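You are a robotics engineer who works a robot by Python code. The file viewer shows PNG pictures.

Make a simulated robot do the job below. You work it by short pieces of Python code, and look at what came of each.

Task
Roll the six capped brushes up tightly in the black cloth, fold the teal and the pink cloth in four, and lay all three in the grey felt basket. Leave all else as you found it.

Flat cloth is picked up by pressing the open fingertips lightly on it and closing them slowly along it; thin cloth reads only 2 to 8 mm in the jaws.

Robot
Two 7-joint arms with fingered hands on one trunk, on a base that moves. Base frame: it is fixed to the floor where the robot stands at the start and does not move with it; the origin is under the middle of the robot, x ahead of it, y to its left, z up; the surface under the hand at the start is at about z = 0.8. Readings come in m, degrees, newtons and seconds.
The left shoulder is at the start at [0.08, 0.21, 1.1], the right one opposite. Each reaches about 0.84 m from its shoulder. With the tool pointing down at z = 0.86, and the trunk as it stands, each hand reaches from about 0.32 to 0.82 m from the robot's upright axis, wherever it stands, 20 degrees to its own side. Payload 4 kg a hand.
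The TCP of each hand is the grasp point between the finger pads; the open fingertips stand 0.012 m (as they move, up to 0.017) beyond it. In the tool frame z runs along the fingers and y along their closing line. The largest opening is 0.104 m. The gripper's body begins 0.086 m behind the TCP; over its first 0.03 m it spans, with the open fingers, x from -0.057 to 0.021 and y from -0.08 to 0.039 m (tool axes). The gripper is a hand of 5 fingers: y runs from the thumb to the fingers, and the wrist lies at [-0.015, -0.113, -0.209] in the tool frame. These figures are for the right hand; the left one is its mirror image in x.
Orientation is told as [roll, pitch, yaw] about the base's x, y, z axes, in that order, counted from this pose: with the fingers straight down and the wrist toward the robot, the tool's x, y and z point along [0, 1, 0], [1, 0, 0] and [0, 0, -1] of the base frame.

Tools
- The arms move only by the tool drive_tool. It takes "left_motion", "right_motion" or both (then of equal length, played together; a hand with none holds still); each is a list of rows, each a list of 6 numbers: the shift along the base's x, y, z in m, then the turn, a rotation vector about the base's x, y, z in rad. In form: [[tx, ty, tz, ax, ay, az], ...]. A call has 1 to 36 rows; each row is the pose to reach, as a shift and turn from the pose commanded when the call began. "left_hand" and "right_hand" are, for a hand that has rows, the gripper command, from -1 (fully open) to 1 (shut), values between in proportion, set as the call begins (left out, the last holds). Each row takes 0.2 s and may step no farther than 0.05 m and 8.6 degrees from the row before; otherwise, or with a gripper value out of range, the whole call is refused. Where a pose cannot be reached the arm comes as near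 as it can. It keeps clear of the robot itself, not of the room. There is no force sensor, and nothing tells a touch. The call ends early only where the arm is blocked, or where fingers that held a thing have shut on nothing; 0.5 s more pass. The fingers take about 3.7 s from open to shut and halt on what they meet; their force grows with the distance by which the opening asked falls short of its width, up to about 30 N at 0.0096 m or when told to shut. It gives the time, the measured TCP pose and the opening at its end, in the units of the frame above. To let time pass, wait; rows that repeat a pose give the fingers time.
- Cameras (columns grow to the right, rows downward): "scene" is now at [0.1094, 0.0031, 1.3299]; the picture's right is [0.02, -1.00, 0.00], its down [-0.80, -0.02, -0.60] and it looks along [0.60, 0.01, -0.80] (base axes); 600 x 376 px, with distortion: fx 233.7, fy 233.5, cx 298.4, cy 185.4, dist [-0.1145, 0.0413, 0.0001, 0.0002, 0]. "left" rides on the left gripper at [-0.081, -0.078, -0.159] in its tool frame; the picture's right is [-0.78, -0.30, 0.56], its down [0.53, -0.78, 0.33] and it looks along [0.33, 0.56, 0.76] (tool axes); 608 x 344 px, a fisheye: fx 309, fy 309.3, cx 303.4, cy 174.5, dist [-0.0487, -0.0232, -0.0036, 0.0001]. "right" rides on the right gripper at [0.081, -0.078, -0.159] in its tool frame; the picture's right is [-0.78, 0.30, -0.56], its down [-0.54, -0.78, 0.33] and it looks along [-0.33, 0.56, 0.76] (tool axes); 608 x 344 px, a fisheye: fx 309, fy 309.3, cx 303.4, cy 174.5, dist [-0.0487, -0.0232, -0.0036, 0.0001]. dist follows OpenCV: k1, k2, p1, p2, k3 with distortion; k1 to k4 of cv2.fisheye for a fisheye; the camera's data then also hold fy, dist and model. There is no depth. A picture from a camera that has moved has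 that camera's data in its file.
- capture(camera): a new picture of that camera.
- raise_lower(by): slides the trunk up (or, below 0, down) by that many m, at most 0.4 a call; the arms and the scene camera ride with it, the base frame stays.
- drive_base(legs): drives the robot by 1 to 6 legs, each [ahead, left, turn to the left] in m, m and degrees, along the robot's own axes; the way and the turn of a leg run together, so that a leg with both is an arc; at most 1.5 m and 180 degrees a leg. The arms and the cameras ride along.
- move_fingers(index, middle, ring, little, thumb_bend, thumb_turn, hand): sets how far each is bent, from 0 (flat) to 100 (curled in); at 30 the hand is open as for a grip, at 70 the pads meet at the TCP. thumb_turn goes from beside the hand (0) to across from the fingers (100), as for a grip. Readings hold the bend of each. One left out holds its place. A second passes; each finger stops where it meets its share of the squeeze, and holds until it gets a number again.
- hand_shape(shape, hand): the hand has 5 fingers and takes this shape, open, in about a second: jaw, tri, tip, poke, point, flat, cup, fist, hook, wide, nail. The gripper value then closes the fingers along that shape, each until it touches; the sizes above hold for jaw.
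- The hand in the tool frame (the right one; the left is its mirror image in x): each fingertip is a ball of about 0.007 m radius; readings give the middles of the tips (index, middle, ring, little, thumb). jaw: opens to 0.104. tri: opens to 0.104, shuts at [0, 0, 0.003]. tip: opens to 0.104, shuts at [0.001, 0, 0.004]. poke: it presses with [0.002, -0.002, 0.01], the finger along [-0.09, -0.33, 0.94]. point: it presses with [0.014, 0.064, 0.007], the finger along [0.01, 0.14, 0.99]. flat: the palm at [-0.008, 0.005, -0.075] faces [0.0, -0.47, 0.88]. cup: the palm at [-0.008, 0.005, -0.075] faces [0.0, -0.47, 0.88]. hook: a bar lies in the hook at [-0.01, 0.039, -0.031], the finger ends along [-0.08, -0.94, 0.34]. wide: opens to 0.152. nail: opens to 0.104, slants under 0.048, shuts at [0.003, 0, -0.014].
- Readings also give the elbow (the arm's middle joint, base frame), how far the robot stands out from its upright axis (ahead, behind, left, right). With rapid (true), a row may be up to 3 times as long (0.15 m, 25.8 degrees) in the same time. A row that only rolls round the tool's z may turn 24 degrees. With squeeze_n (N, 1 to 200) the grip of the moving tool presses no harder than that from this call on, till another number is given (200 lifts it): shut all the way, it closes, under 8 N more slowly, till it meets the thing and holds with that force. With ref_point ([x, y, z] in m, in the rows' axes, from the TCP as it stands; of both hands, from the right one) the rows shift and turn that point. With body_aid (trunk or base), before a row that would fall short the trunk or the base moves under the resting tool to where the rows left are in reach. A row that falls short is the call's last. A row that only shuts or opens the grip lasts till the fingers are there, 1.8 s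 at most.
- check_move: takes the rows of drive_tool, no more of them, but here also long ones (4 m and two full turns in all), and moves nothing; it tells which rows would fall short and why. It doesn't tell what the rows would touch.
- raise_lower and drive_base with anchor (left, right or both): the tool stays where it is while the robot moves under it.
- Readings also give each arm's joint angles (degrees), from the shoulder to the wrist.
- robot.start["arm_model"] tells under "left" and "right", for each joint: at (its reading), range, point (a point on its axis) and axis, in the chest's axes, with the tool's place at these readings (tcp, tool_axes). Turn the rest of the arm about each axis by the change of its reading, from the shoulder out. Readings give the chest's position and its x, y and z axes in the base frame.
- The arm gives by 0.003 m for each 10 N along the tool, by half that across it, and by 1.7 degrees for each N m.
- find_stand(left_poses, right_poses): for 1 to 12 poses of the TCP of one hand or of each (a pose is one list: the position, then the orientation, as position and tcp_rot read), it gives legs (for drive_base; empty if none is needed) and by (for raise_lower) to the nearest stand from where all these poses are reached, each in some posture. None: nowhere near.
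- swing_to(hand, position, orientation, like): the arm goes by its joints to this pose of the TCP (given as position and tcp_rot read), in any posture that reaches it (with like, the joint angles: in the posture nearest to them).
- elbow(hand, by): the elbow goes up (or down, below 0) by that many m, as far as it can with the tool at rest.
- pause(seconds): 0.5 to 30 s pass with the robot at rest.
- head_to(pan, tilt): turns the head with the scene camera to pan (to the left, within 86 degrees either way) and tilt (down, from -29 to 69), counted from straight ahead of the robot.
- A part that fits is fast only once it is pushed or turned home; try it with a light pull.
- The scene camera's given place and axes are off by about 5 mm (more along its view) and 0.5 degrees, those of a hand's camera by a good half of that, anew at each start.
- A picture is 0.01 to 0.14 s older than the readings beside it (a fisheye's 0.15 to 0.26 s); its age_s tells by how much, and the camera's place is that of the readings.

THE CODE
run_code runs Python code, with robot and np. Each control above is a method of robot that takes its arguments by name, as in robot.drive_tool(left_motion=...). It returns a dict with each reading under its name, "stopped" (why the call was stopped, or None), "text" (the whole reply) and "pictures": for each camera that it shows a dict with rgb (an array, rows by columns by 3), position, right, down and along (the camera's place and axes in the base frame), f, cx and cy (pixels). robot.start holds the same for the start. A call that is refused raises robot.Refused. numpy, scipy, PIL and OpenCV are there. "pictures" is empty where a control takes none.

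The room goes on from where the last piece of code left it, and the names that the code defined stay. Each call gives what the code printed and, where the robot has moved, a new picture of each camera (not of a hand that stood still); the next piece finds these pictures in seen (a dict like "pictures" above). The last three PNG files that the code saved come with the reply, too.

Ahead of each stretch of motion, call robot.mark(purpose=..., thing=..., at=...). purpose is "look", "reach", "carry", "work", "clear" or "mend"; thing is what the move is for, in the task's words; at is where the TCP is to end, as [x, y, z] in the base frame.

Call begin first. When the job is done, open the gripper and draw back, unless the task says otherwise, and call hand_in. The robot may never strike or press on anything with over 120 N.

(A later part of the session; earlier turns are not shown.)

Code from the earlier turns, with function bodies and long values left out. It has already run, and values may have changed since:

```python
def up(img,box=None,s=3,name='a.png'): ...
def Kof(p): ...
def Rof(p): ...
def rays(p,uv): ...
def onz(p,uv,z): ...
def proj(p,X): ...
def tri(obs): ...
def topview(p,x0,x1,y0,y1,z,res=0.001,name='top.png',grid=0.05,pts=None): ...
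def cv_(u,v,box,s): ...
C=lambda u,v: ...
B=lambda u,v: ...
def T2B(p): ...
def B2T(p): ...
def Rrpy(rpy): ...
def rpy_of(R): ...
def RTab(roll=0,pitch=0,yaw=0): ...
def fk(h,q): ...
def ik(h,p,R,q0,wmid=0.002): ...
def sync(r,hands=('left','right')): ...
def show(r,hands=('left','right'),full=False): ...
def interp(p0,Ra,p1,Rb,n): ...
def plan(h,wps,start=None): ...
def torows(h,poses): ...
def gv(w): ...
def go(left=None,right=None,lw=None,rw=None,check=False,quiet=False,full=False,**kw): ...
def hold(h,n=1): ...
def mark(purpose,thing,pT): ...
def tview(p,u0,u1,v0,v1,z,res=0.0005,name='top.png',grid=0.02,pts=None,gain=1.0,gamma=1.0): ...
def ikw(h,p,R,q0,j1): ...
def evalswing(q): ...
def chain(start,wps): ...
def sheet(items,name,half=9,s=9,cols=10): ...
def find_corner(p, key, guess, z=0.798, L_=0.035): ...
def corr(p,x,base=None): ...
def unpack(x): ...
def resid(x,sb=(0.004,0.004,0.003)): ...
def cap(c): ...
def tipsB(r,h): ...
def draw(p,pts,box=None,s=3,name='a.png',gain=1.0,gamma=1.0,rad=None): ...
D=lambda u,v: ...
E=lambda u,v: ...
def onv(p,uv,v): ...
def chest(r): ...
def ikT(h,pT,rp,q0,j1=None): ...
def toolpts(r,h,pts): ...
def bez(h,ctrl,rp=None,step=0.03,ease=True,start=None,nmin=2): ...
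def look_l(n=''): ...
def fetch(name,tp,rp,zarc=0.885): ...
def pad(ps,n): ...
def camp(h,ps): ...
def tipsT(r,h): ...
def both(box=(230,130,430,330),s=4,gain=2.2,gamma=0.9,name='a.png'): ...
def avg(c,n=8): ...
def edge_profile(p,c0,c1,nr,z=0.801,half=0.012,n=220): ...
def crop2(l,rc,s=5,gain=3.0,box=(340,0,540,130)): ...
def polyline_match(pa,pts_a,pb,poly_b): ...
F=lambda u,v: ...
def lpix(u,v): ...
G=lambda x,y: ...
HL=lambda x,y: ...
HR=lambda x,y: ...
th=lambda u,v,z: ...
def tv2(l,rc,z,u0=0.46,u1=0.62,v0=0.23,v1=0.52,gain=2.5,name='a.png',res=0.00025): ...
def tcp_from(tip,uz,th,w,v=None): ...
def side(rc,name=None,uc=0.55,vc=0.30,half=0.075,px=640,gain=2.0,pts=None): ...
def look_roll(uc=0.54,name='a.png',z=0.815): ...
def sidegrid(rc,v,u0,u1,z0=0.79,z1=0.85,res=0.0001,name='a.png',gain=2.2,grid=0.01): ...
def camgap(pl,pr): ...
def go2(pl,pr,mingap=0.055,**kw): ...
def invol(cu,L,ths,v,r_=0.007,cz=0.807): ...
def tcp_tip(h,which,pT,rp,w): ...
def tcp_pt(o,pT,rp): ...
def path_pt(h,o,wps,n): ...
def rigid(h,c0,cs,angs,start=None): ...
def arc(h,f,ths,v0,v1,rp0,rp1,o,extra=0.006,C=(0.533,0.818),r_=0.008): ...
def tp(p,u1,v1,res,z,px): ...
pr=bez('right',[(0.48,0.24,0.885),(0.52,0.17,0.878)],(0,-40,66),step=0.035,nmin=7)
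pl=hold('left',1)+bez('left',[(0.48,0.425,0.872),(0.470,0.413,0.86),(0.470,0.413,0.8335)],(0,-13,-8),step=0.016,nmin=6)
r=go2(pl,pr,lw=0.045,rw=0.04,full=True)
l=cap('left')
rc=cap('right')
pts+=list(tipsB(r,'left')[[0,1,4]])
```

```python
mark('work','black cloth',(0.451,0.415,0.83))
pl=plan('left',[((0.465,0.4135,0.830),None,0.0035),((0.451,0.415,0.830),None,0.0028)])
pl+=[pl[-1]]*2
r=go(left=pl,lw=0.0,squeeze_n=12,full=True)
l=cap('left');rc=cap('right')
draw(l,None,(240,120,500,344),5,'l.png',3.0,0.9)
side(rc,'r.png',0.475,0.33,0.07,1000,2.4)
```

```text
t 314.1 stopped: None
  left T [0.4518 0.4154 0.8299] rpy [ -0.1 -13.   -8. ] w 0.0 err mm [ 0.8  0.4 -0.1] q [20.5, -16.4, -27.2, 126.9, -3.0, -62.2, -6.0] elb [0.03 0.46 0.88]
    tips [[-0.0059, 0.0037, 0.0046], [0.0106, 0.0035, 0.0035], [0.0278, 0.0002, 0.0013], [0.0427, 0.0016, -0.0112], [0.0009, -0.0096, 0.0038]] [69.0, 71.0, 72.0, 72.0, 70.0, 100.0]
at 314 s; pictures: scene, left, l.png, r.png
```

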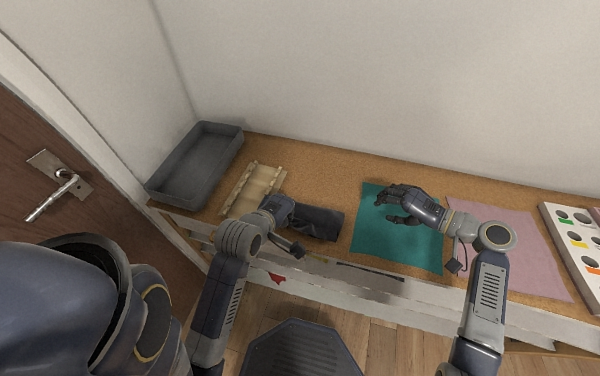

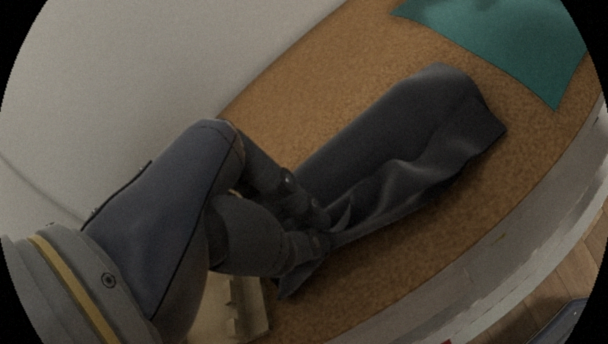

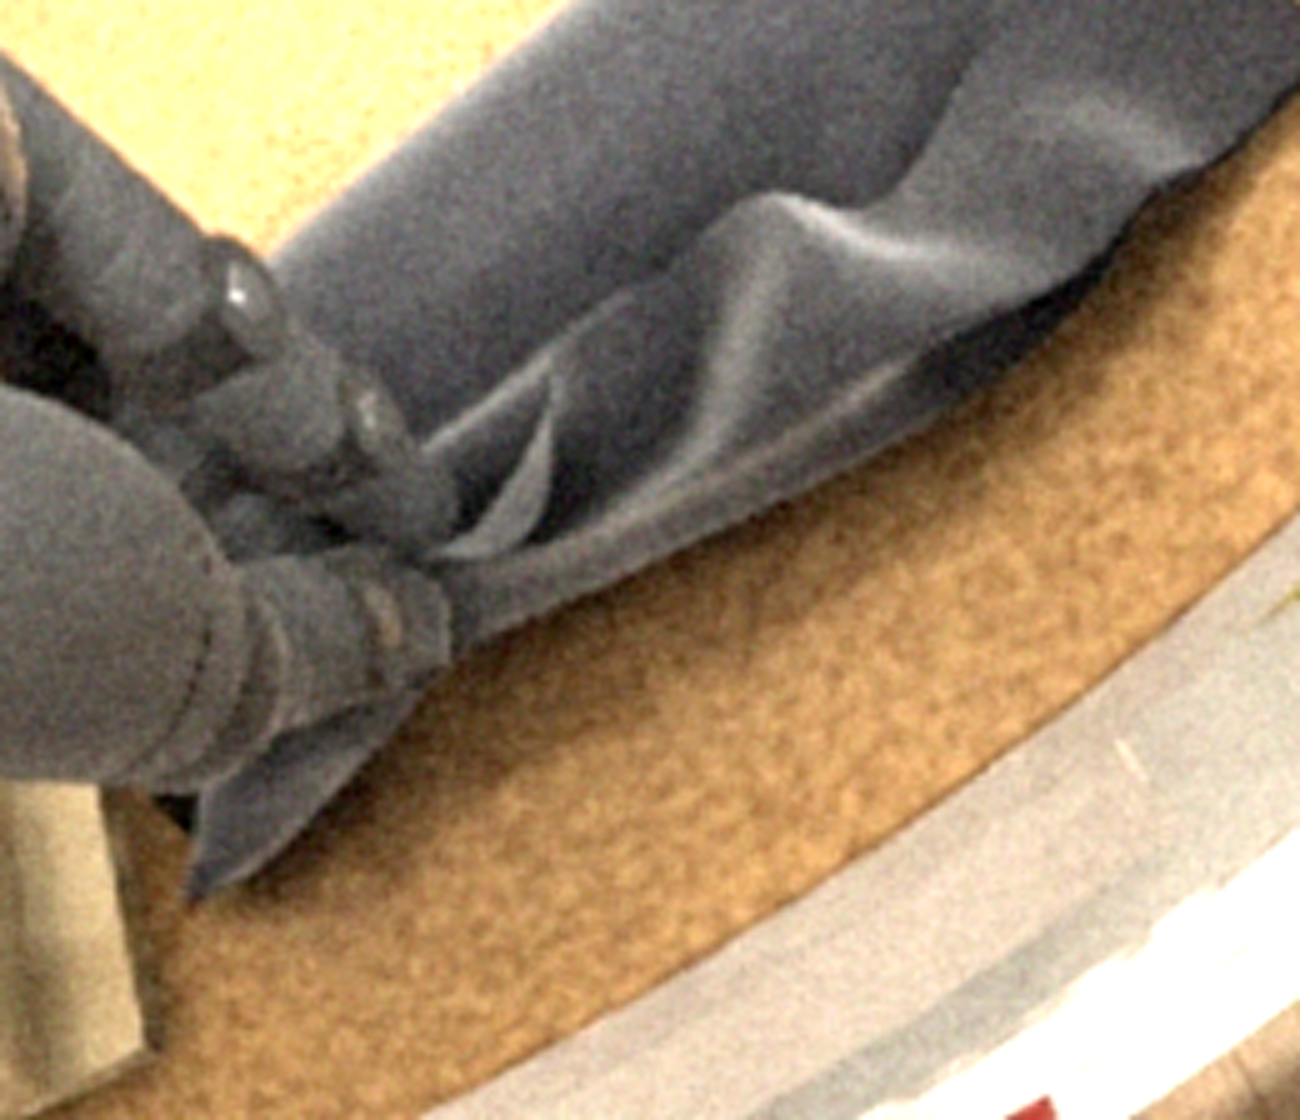

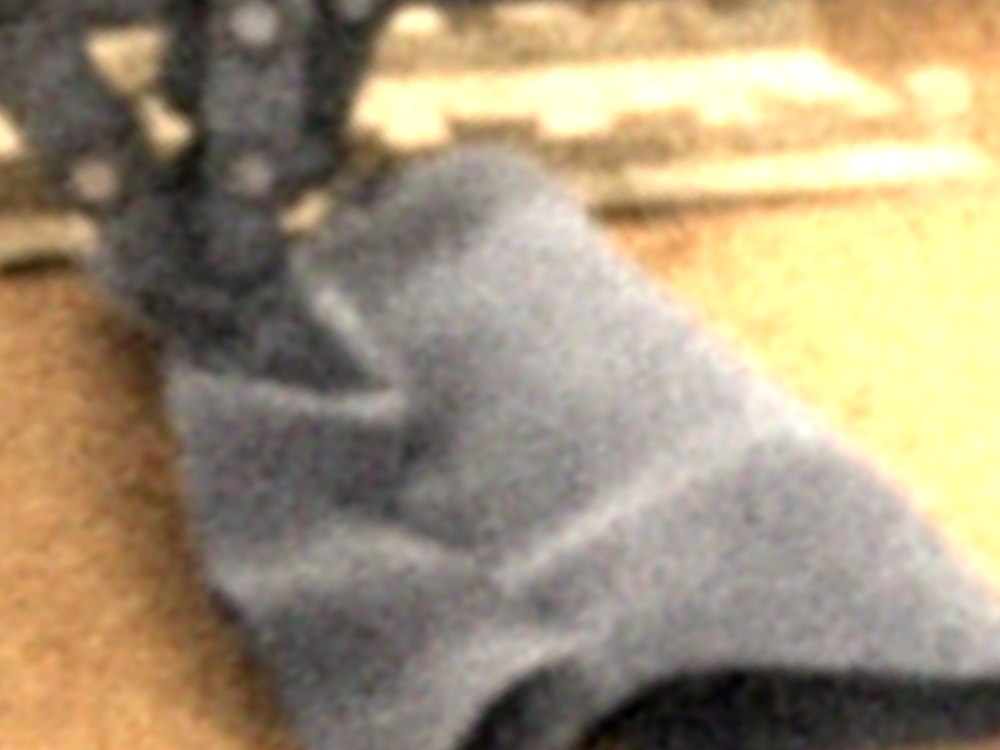

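```python
pl=bez('left',[(0.44,0.418,0.842),(0.415,0.428,0.84)],(0,-24,-10),step=0.012,nmin=4)
c=go(left=pl,check=True)
r=go(left=pl)
l=cap('left');rc=cap('right')
draw(l,None,(240,60,560,344),4,'l.png',3.0,0.9)
side(rc,'r.png',0.46,0.33,0.08,1000,2.4)
```

```text
5 rows every row is in reach
left fingertips at the last pose, as now bent (base frame): [[0.468, 0.367, 0.838], [0.473, 0.383, 0.838], [0.474, 0.401, 0.839], [0.475, 0.416, 0.852], [0.459, 0.377, 0.832]]
t 315.6 stopped: None
  left T [0.4155 0.4287 0.8399] rpy [  0.2 -23.9 -10.1] w 0.0 err mm [ 0.5  0.7 -0.1] q [15.1, -35.9, -12.5, 132.3, 15.3, -39.2, -26.1] elb [-0.06  0.44  0.93]
at 316 s; pictures: scene, left, l.png, r.png
```

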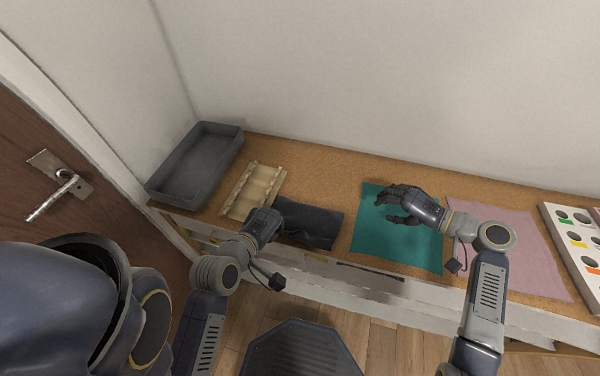

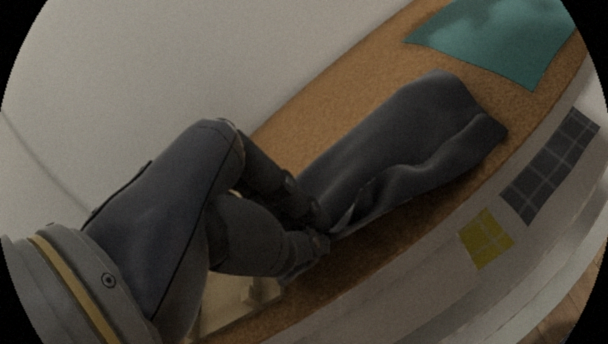

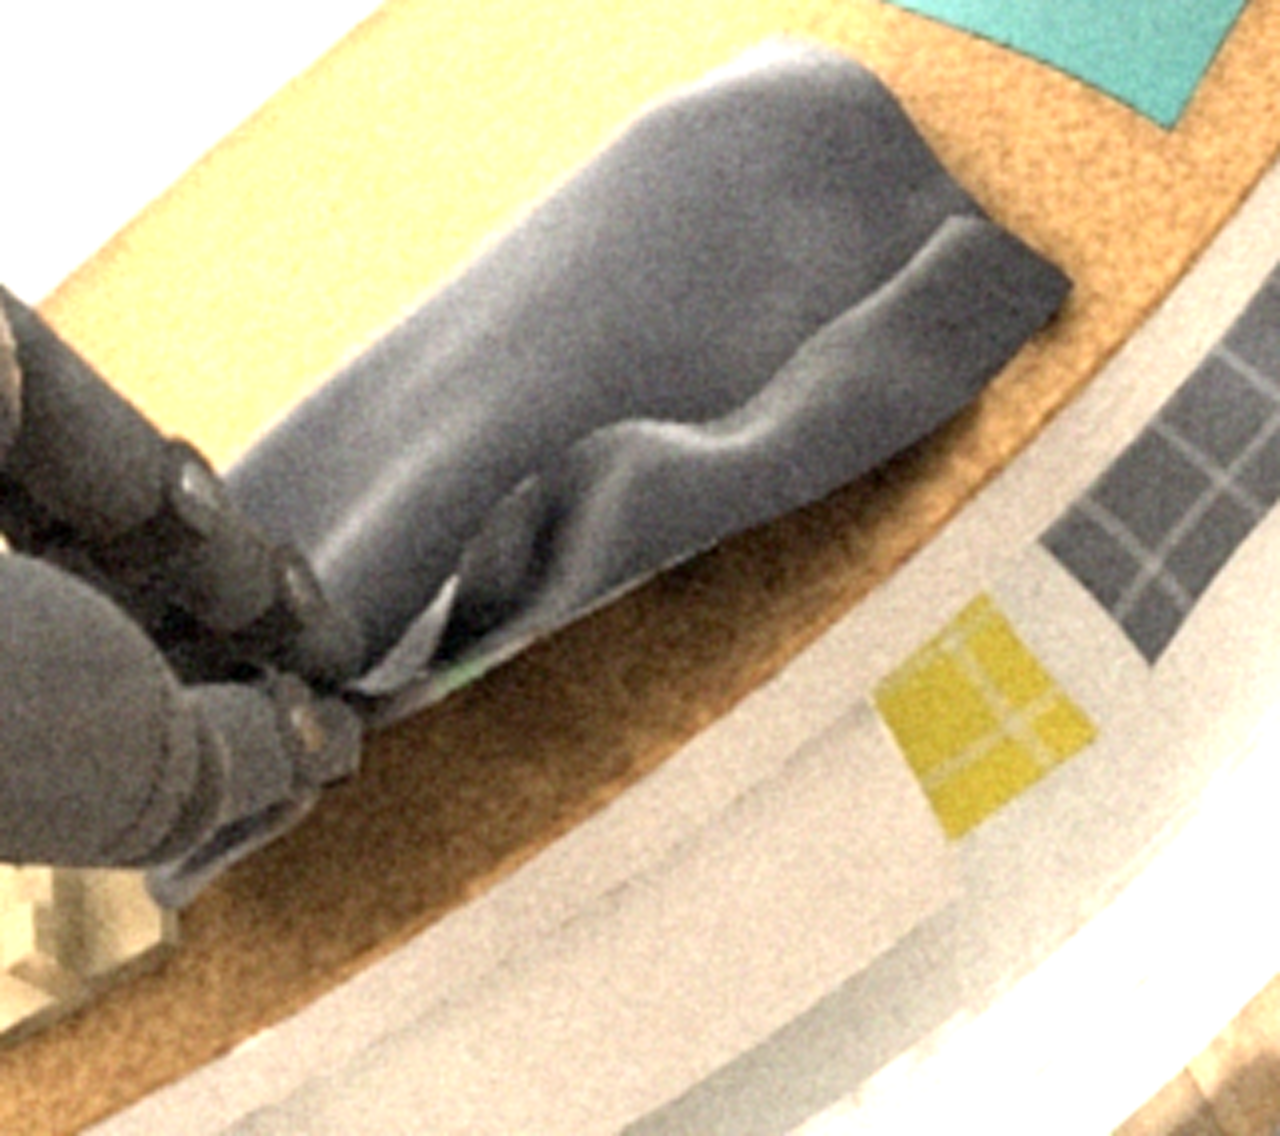

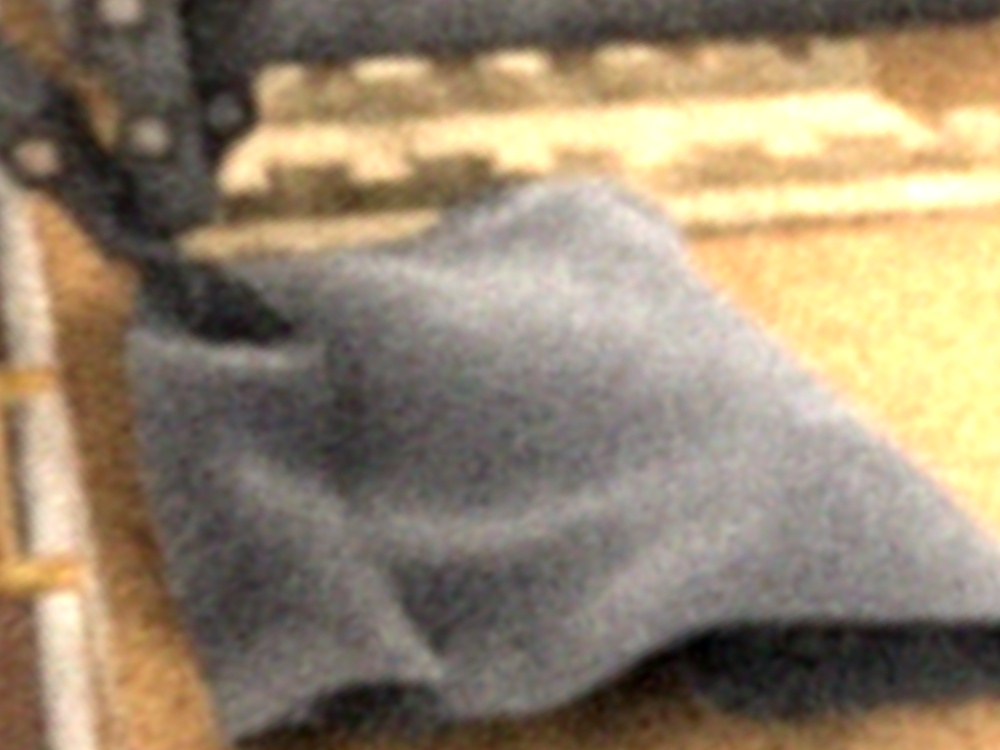

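```python
sc=cap('scene')
tview(sc,0.36,0.58,0.22,0.52,0.815,0.0003,'c.png',0.02,gain=2.0)
tview(l,0.36,0.58,0.22,0.52,0.815,0.0003,'a.png',0.02,gain=2.8)
draw(rc,None,(60,60,260,240),6,'r.png',2.4,0.9)
```

```text
at 316 s; pictures: c.png, a.png, r.png
```

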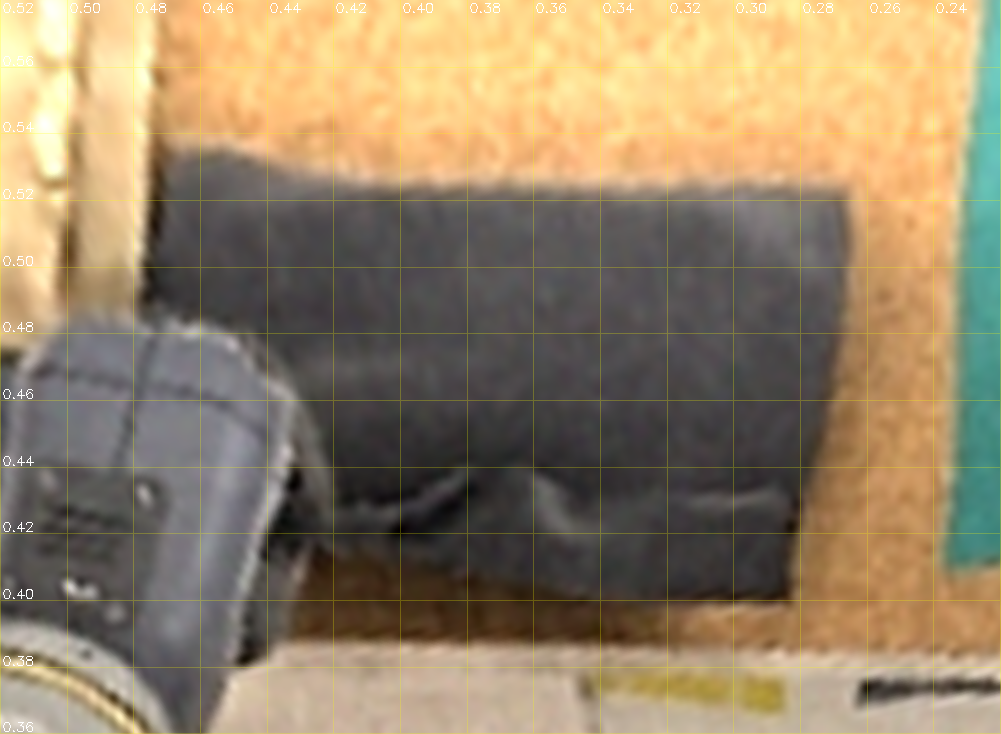

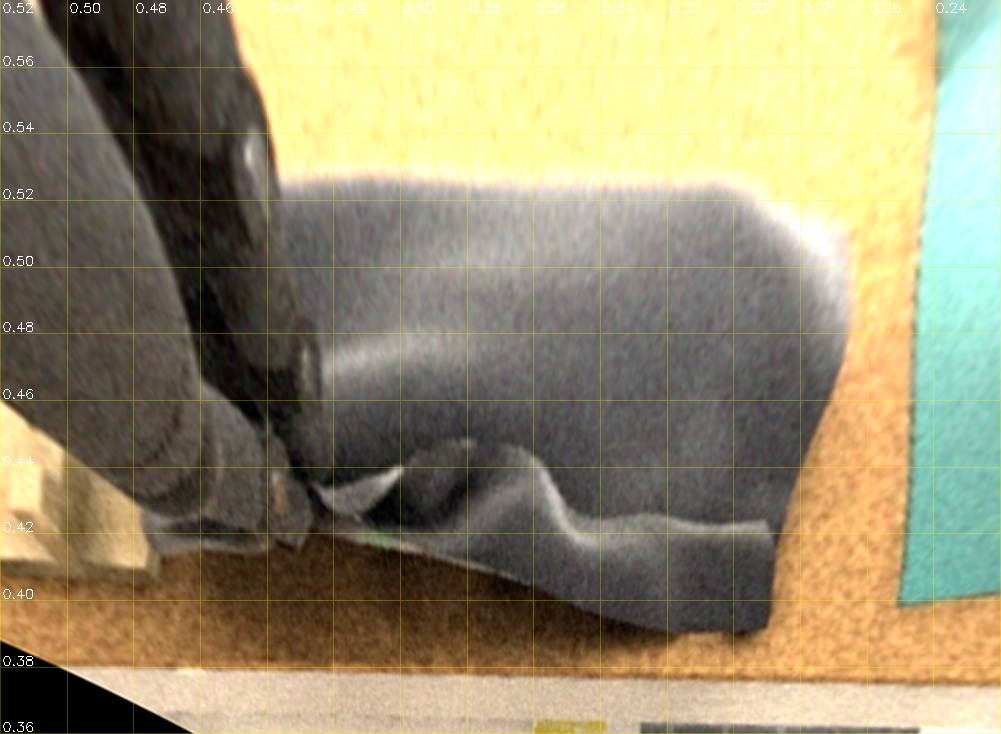

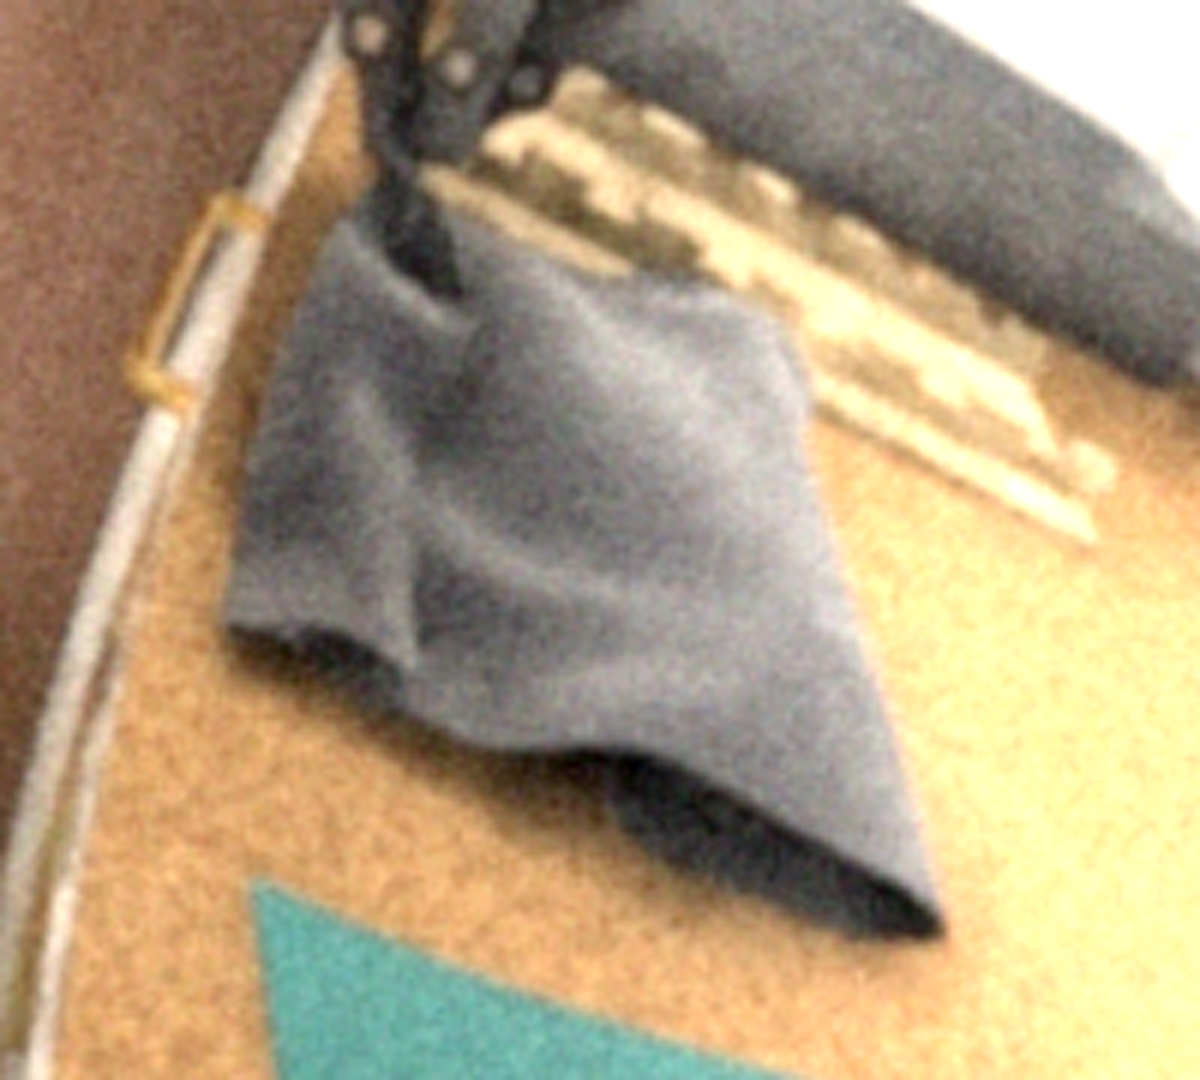

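```python
pl=plan('left',[((0.390,0.436,0.836),(0,-28,-10),0.007)])
c=go(left=pl,check=True)
if c['text'].startswith('every'): r=go(left=pl)
l=cap('left');rc=cap('right');sc=cap('scene')
tview(sc,0.34,0.56,0.22,0.52,0.815,0.0003,'c.png',0.02,gain=2.0)
draw(l,None,(240,60,560,344),4,'l.png',3.0,0.9)
draw(rc,None,(50,60,260,240),6,'r.png',2.4,0.9)
```

```text
4 rows every row is in reach
left fingertips at the last pose, as now bent (base frame): [[0.444, 0.377, 0.834], [0.45, 0.394, 0.834], [0.45, 0.412, 0.835], [0.45, 0.427, 0.847], [0.436, 0.388, 0.828]]
t 316.8 stopped: None
  left T [0.3905 0.4368 0.8364] rpy [ -0.1 -27.7 -10.1] w 0.0 err mm [0.5 0.8 0.4] q [5.5, -45.4, -3.0, 132.4, 27.6, -26.0, -33.1] elb [-0.1   0.47  0.96]
at 317 s; pictures: scene, left, c.png, l.png, r.png
```

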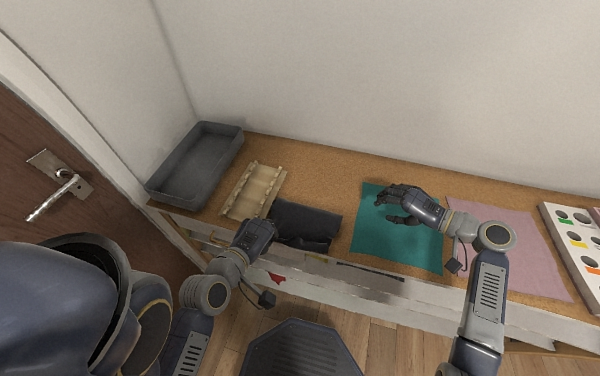

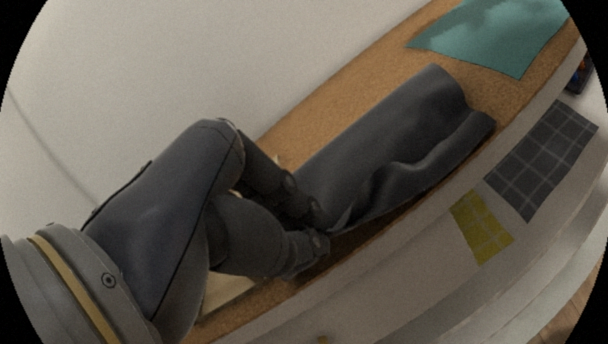

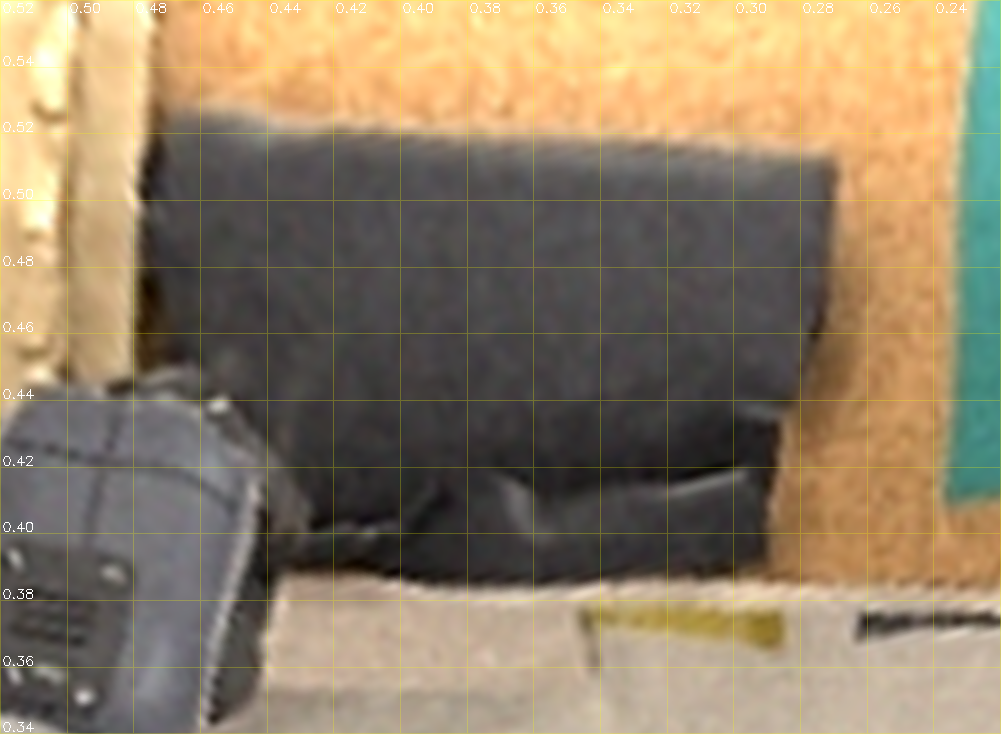

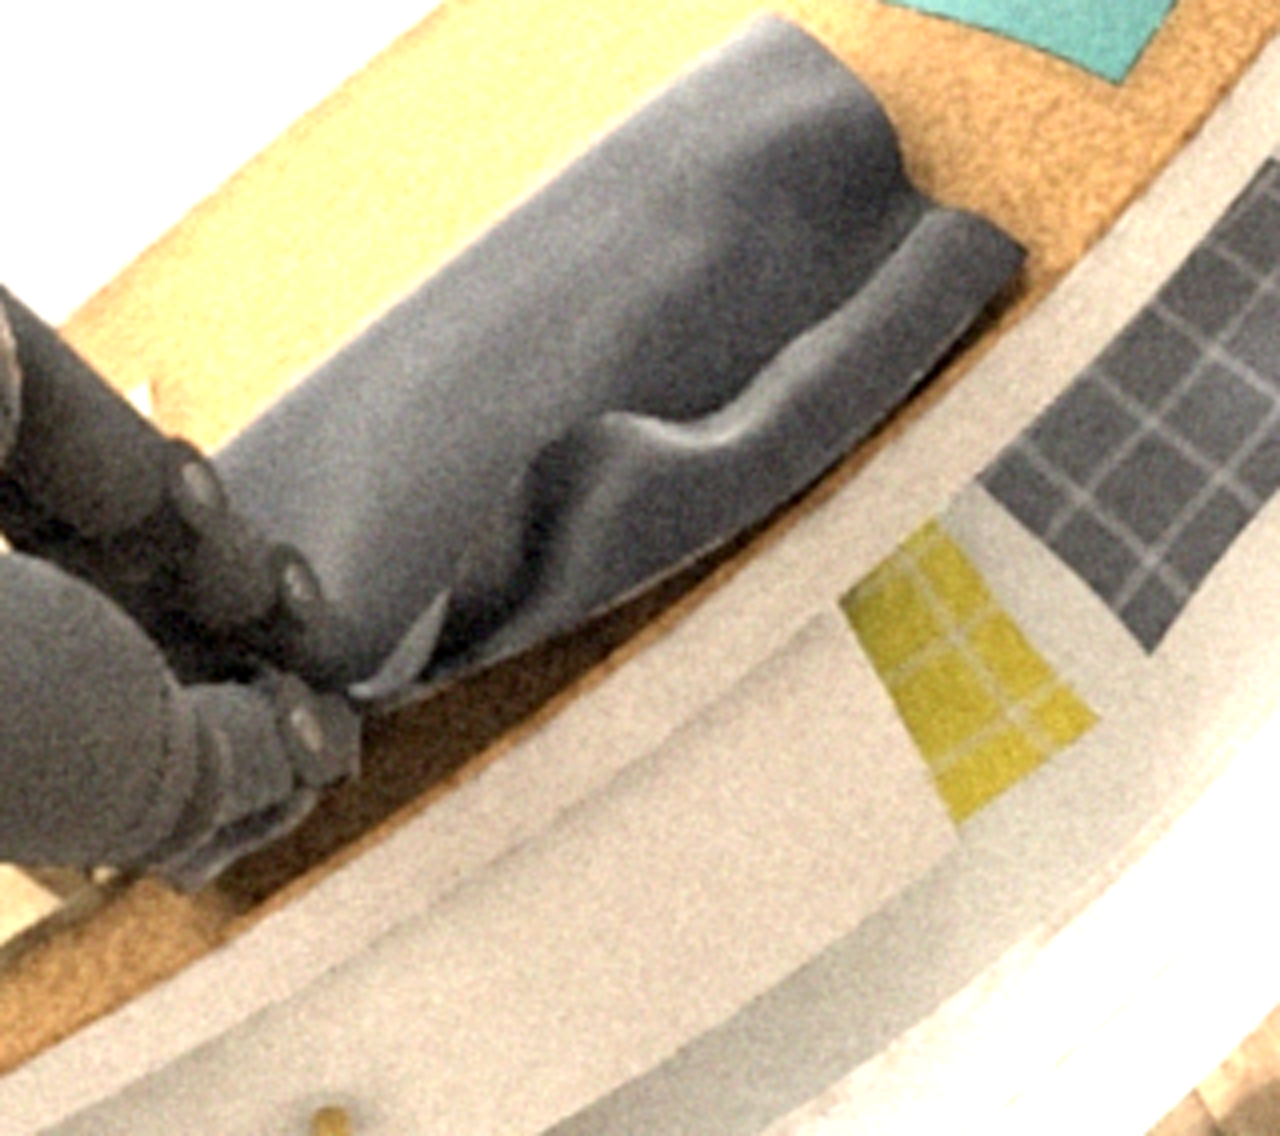

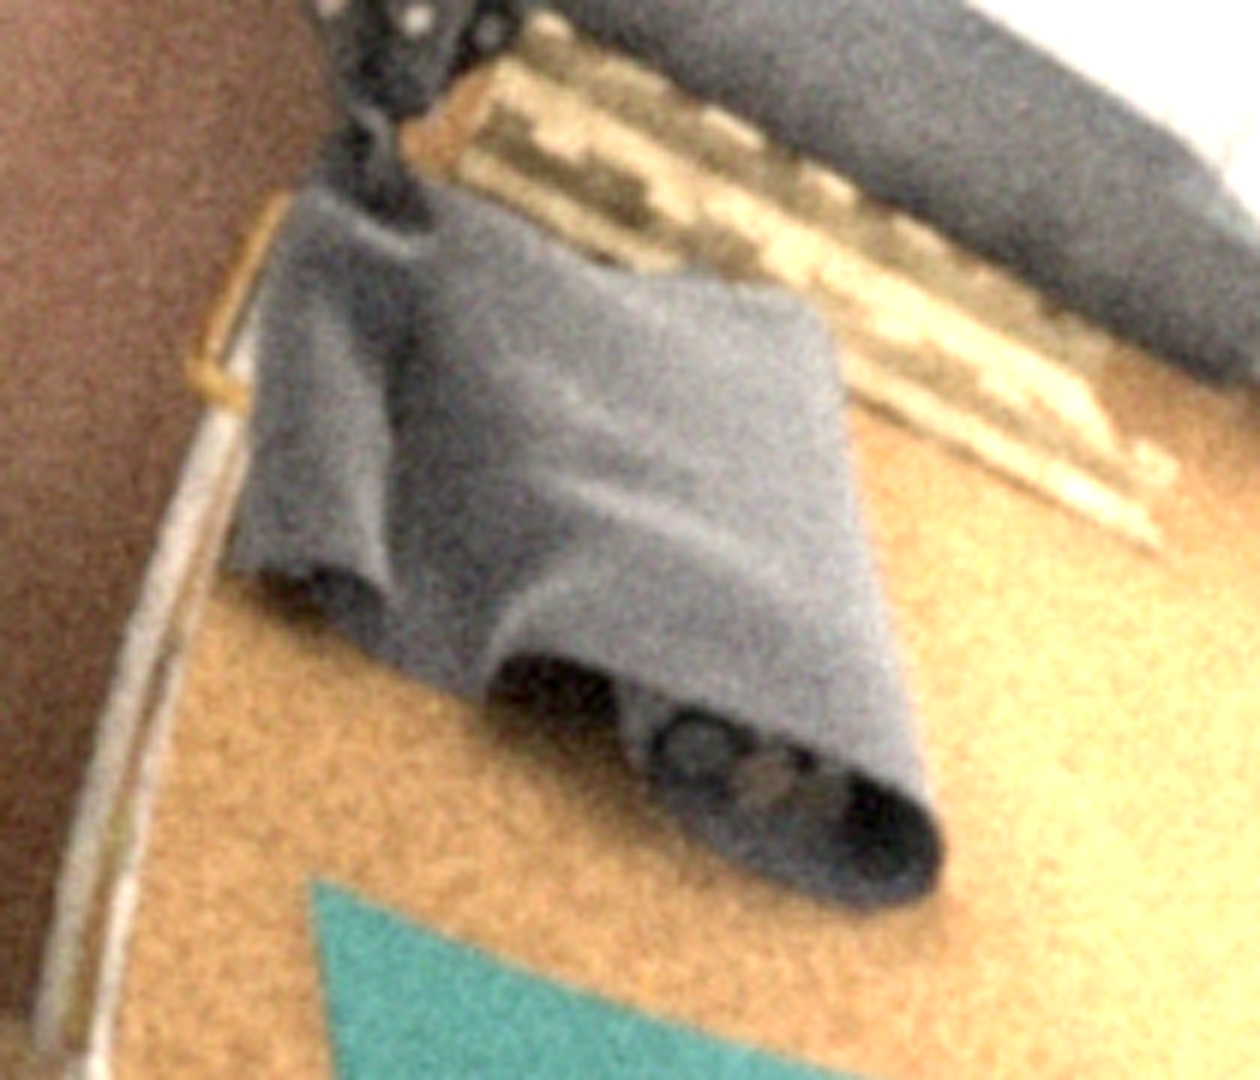

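```python
mark('reach','roll of brushes',(0.482,0.378,0.86))
pl=plan('left',[((0.391,0.436,0.826),None,0.005)])+[]
pl+=plan('left',[((0.374,0.436,0.826),None,0.006)],start=pl[-1])
pl+=bez('left',[(0.368,0.434,0.86),(0.42,0.40,0.885),(0.483,0.378,0.865)],(0,-8,-3),step=0.028,start=pl[-1])
c=go(left=pl,check=True)
if c['text'].startswith('every'): r=go(left=pl,lw=0.072,full=True)
l=cap('left');rc=cap('right');sc=cap('scene')
tview(l,0.36,0.56,0.22,0.52,0.815,0.0003,'a.png',0.02,gain=2.8)
sidegrid(rc,0.30,0.42,0.54,0.79,0.85,0.0001,'b.png',3.0)
draw(rc,None,(50,60,260,240),6,'r.png',2.4,0.9)
```

```text
13 rows every row is in reach
left fingertips at the last pose, as now bent (base frame): [[0.53, 0.308, 0.861], [0.533, 0.326, 0.861], [0.532, 0.343, 0.864], [0.534, 0.358, 0.877], [0.518, 0.318, 0.86]]
t 320.4 stopped: None
  left T [0.4834 0.3787 0.8647] rpy [ 0.1 -7.9 -3. ] w 0.0711 err mm [ 0.4  0.7 -0.3] q [18.4, 6.8, -43.1, 121.9, -11.4, -84.8, 19.6] elb [0.14 0.51 0.86]
    tips [[-0.0063, 0.0433, 0.0047], [0.0107, 0.043, 0.0037], [0.027, 0.0425, 0.0008], [0.0421, 0.0416, -0.0119], [-0.0005, -0.0442, 0.0028]] [42.0, 42.0, 42.0, 45.0, 43.0, 99.0]
at 320 s; pictures: scene, left, a.png, b.png, r.png
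```

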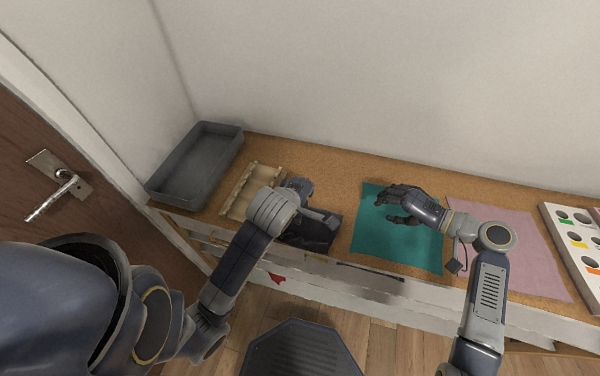

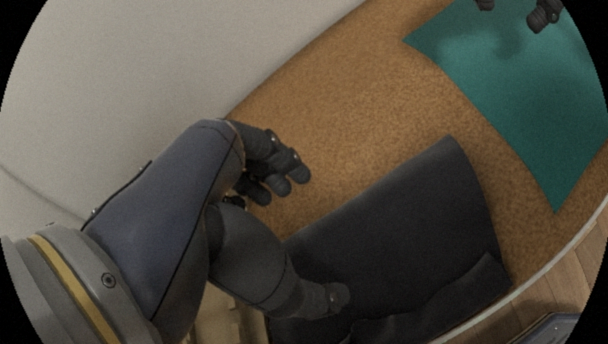

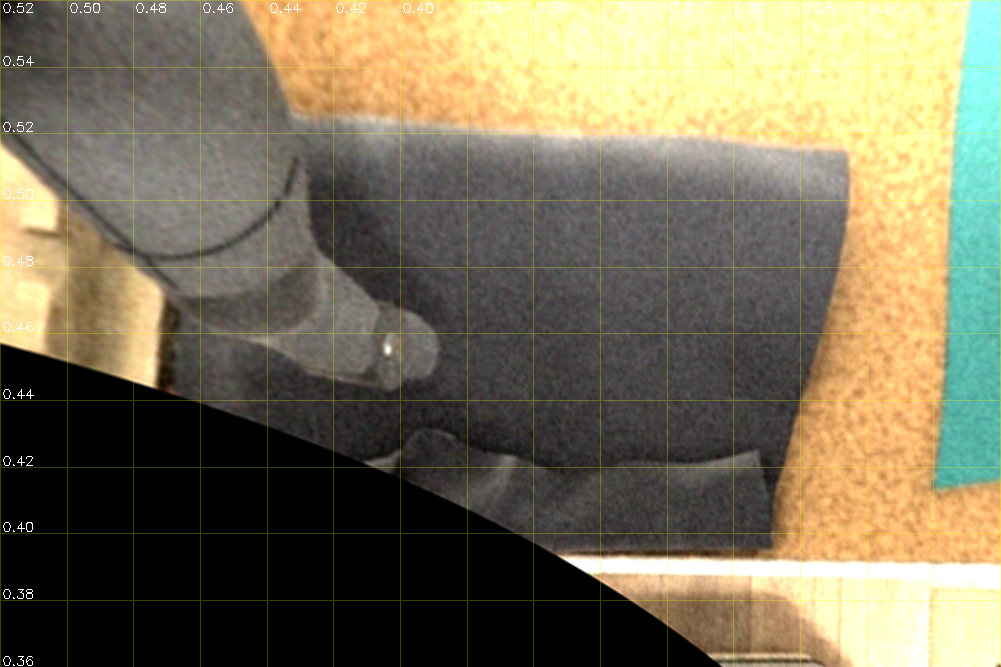

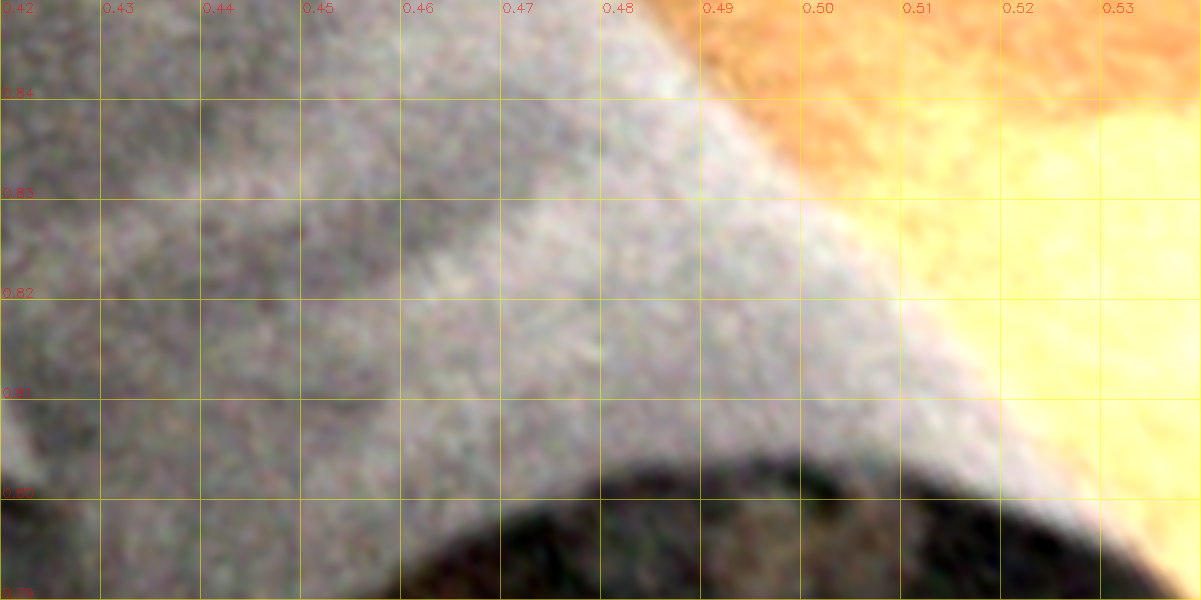

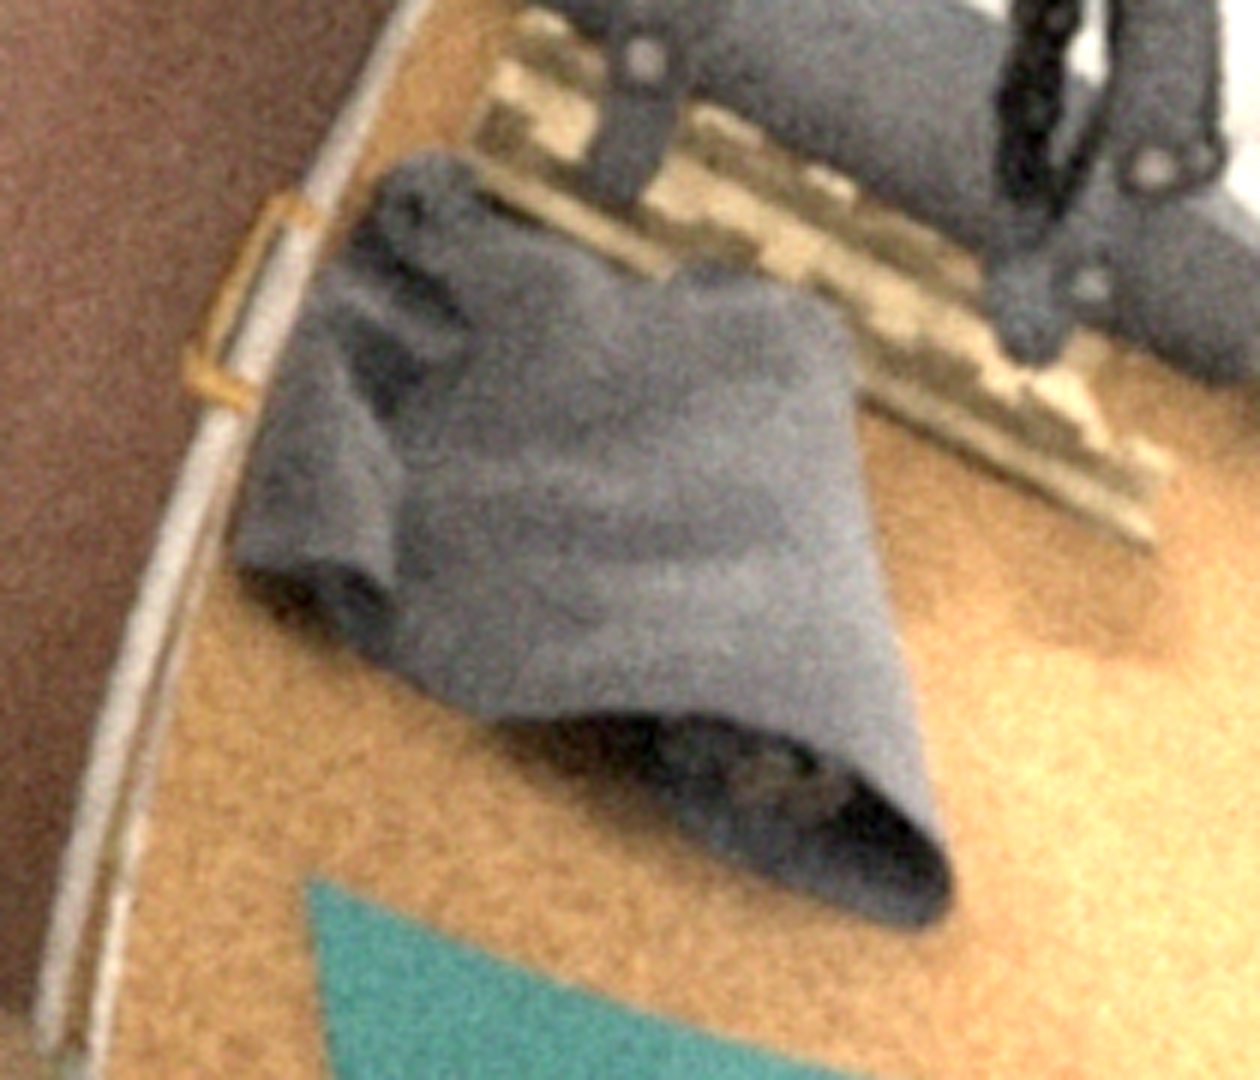

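```python
mark('reach','roll of brushes',(0.494,0.362,0.812))
pl=bez('left',[(0.498,0.366,0.855),(0.503,0.361,0.84),(0.503,0.361,0.818)],(0,0,-3.5),step=0.018,nmin=4)
pl+=plan('left',[((0.503,0.361,0.8122),None,0.006)],start=pl[-1])
c=go(left=pl,check=True)
r=go(left=pl);print(tipsT(r,'left'))
if r['left_position'][2]<0.8135:
    pl=plan('left',[((0.493,0.3615,0.8122),None,0.0026)]);pl+=[pl[-1]]*2
    r=go(left=pl,lw=0.01,squeeze_n=10,full=True);print(tipsT(r,'left'))
l=cap('left');rc=cap('right')
draw(l,None,(200,100,560,344),4,'l.png',2.8,0.9)
draw(rc,None,(50,60,260,240),6,'r.png',2.4,0.9)
```

```text
6 rows every row is in reach
left fingertips at the last pose, as now bent (base frame): [[0.585, 0.283, 0.808], [0.588, 0.3, 0.808], [0.591, 0.315, 0.811], [0.593, 0.33, 0.824], [0.501, 0.305, 0.809]]
t 322.1 stopped: None
  left T [0.5033 0.3617 0.8124] rpy [ 0.1 -0.1 -3.4] w 0.0711 err mm [0.3 0.7 0.2] q [15.5, 12.4, -42.5, 108.8, -6.5, -83.8, 23.7] elb [0.17 0.52 0.86]
[[0.5461 0.3528 0.8078]
 [0.5468 0.3698 0.8088]
 [0.5473 0.3861 0.8117]
 [0.5473 0.4012 0.8244]
 [0.4591 0.3638 0.8095]]
t 323.8 stopped: None
  left T [0.4947 0.3622 0.8162] rpy [ 0.  -0.4 -3.5] w 0.0347 err mm [1.7 0.7 4. ] q [15.8, 10.9, -42.6, 110.8, -7.4, -84.4, 23.1] elb [0.16 0.51 0.86]
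    tips [[-0.0057, 0.0225, 0.0044], [0.0111, 0.022, 0.0036], [0.0279, 0.018, 0.0017], [0.0431, 0.0176, -0.012], [-0.0006, -0.0314, 0.0033]] [58.0, 58.0, 62.0, 64.0, 55.0, 100.0]
[[0.5169 0.3552 0.812 ]
 [0.5174 0.372  0.8128]
 [0.5144 0.389  0.8146]
 [0.5148 0.4042 0.8283]
 [0.4634 0.3635 0.8127]]
at 324 s; pictures: scene, left, l.png, r.png
```

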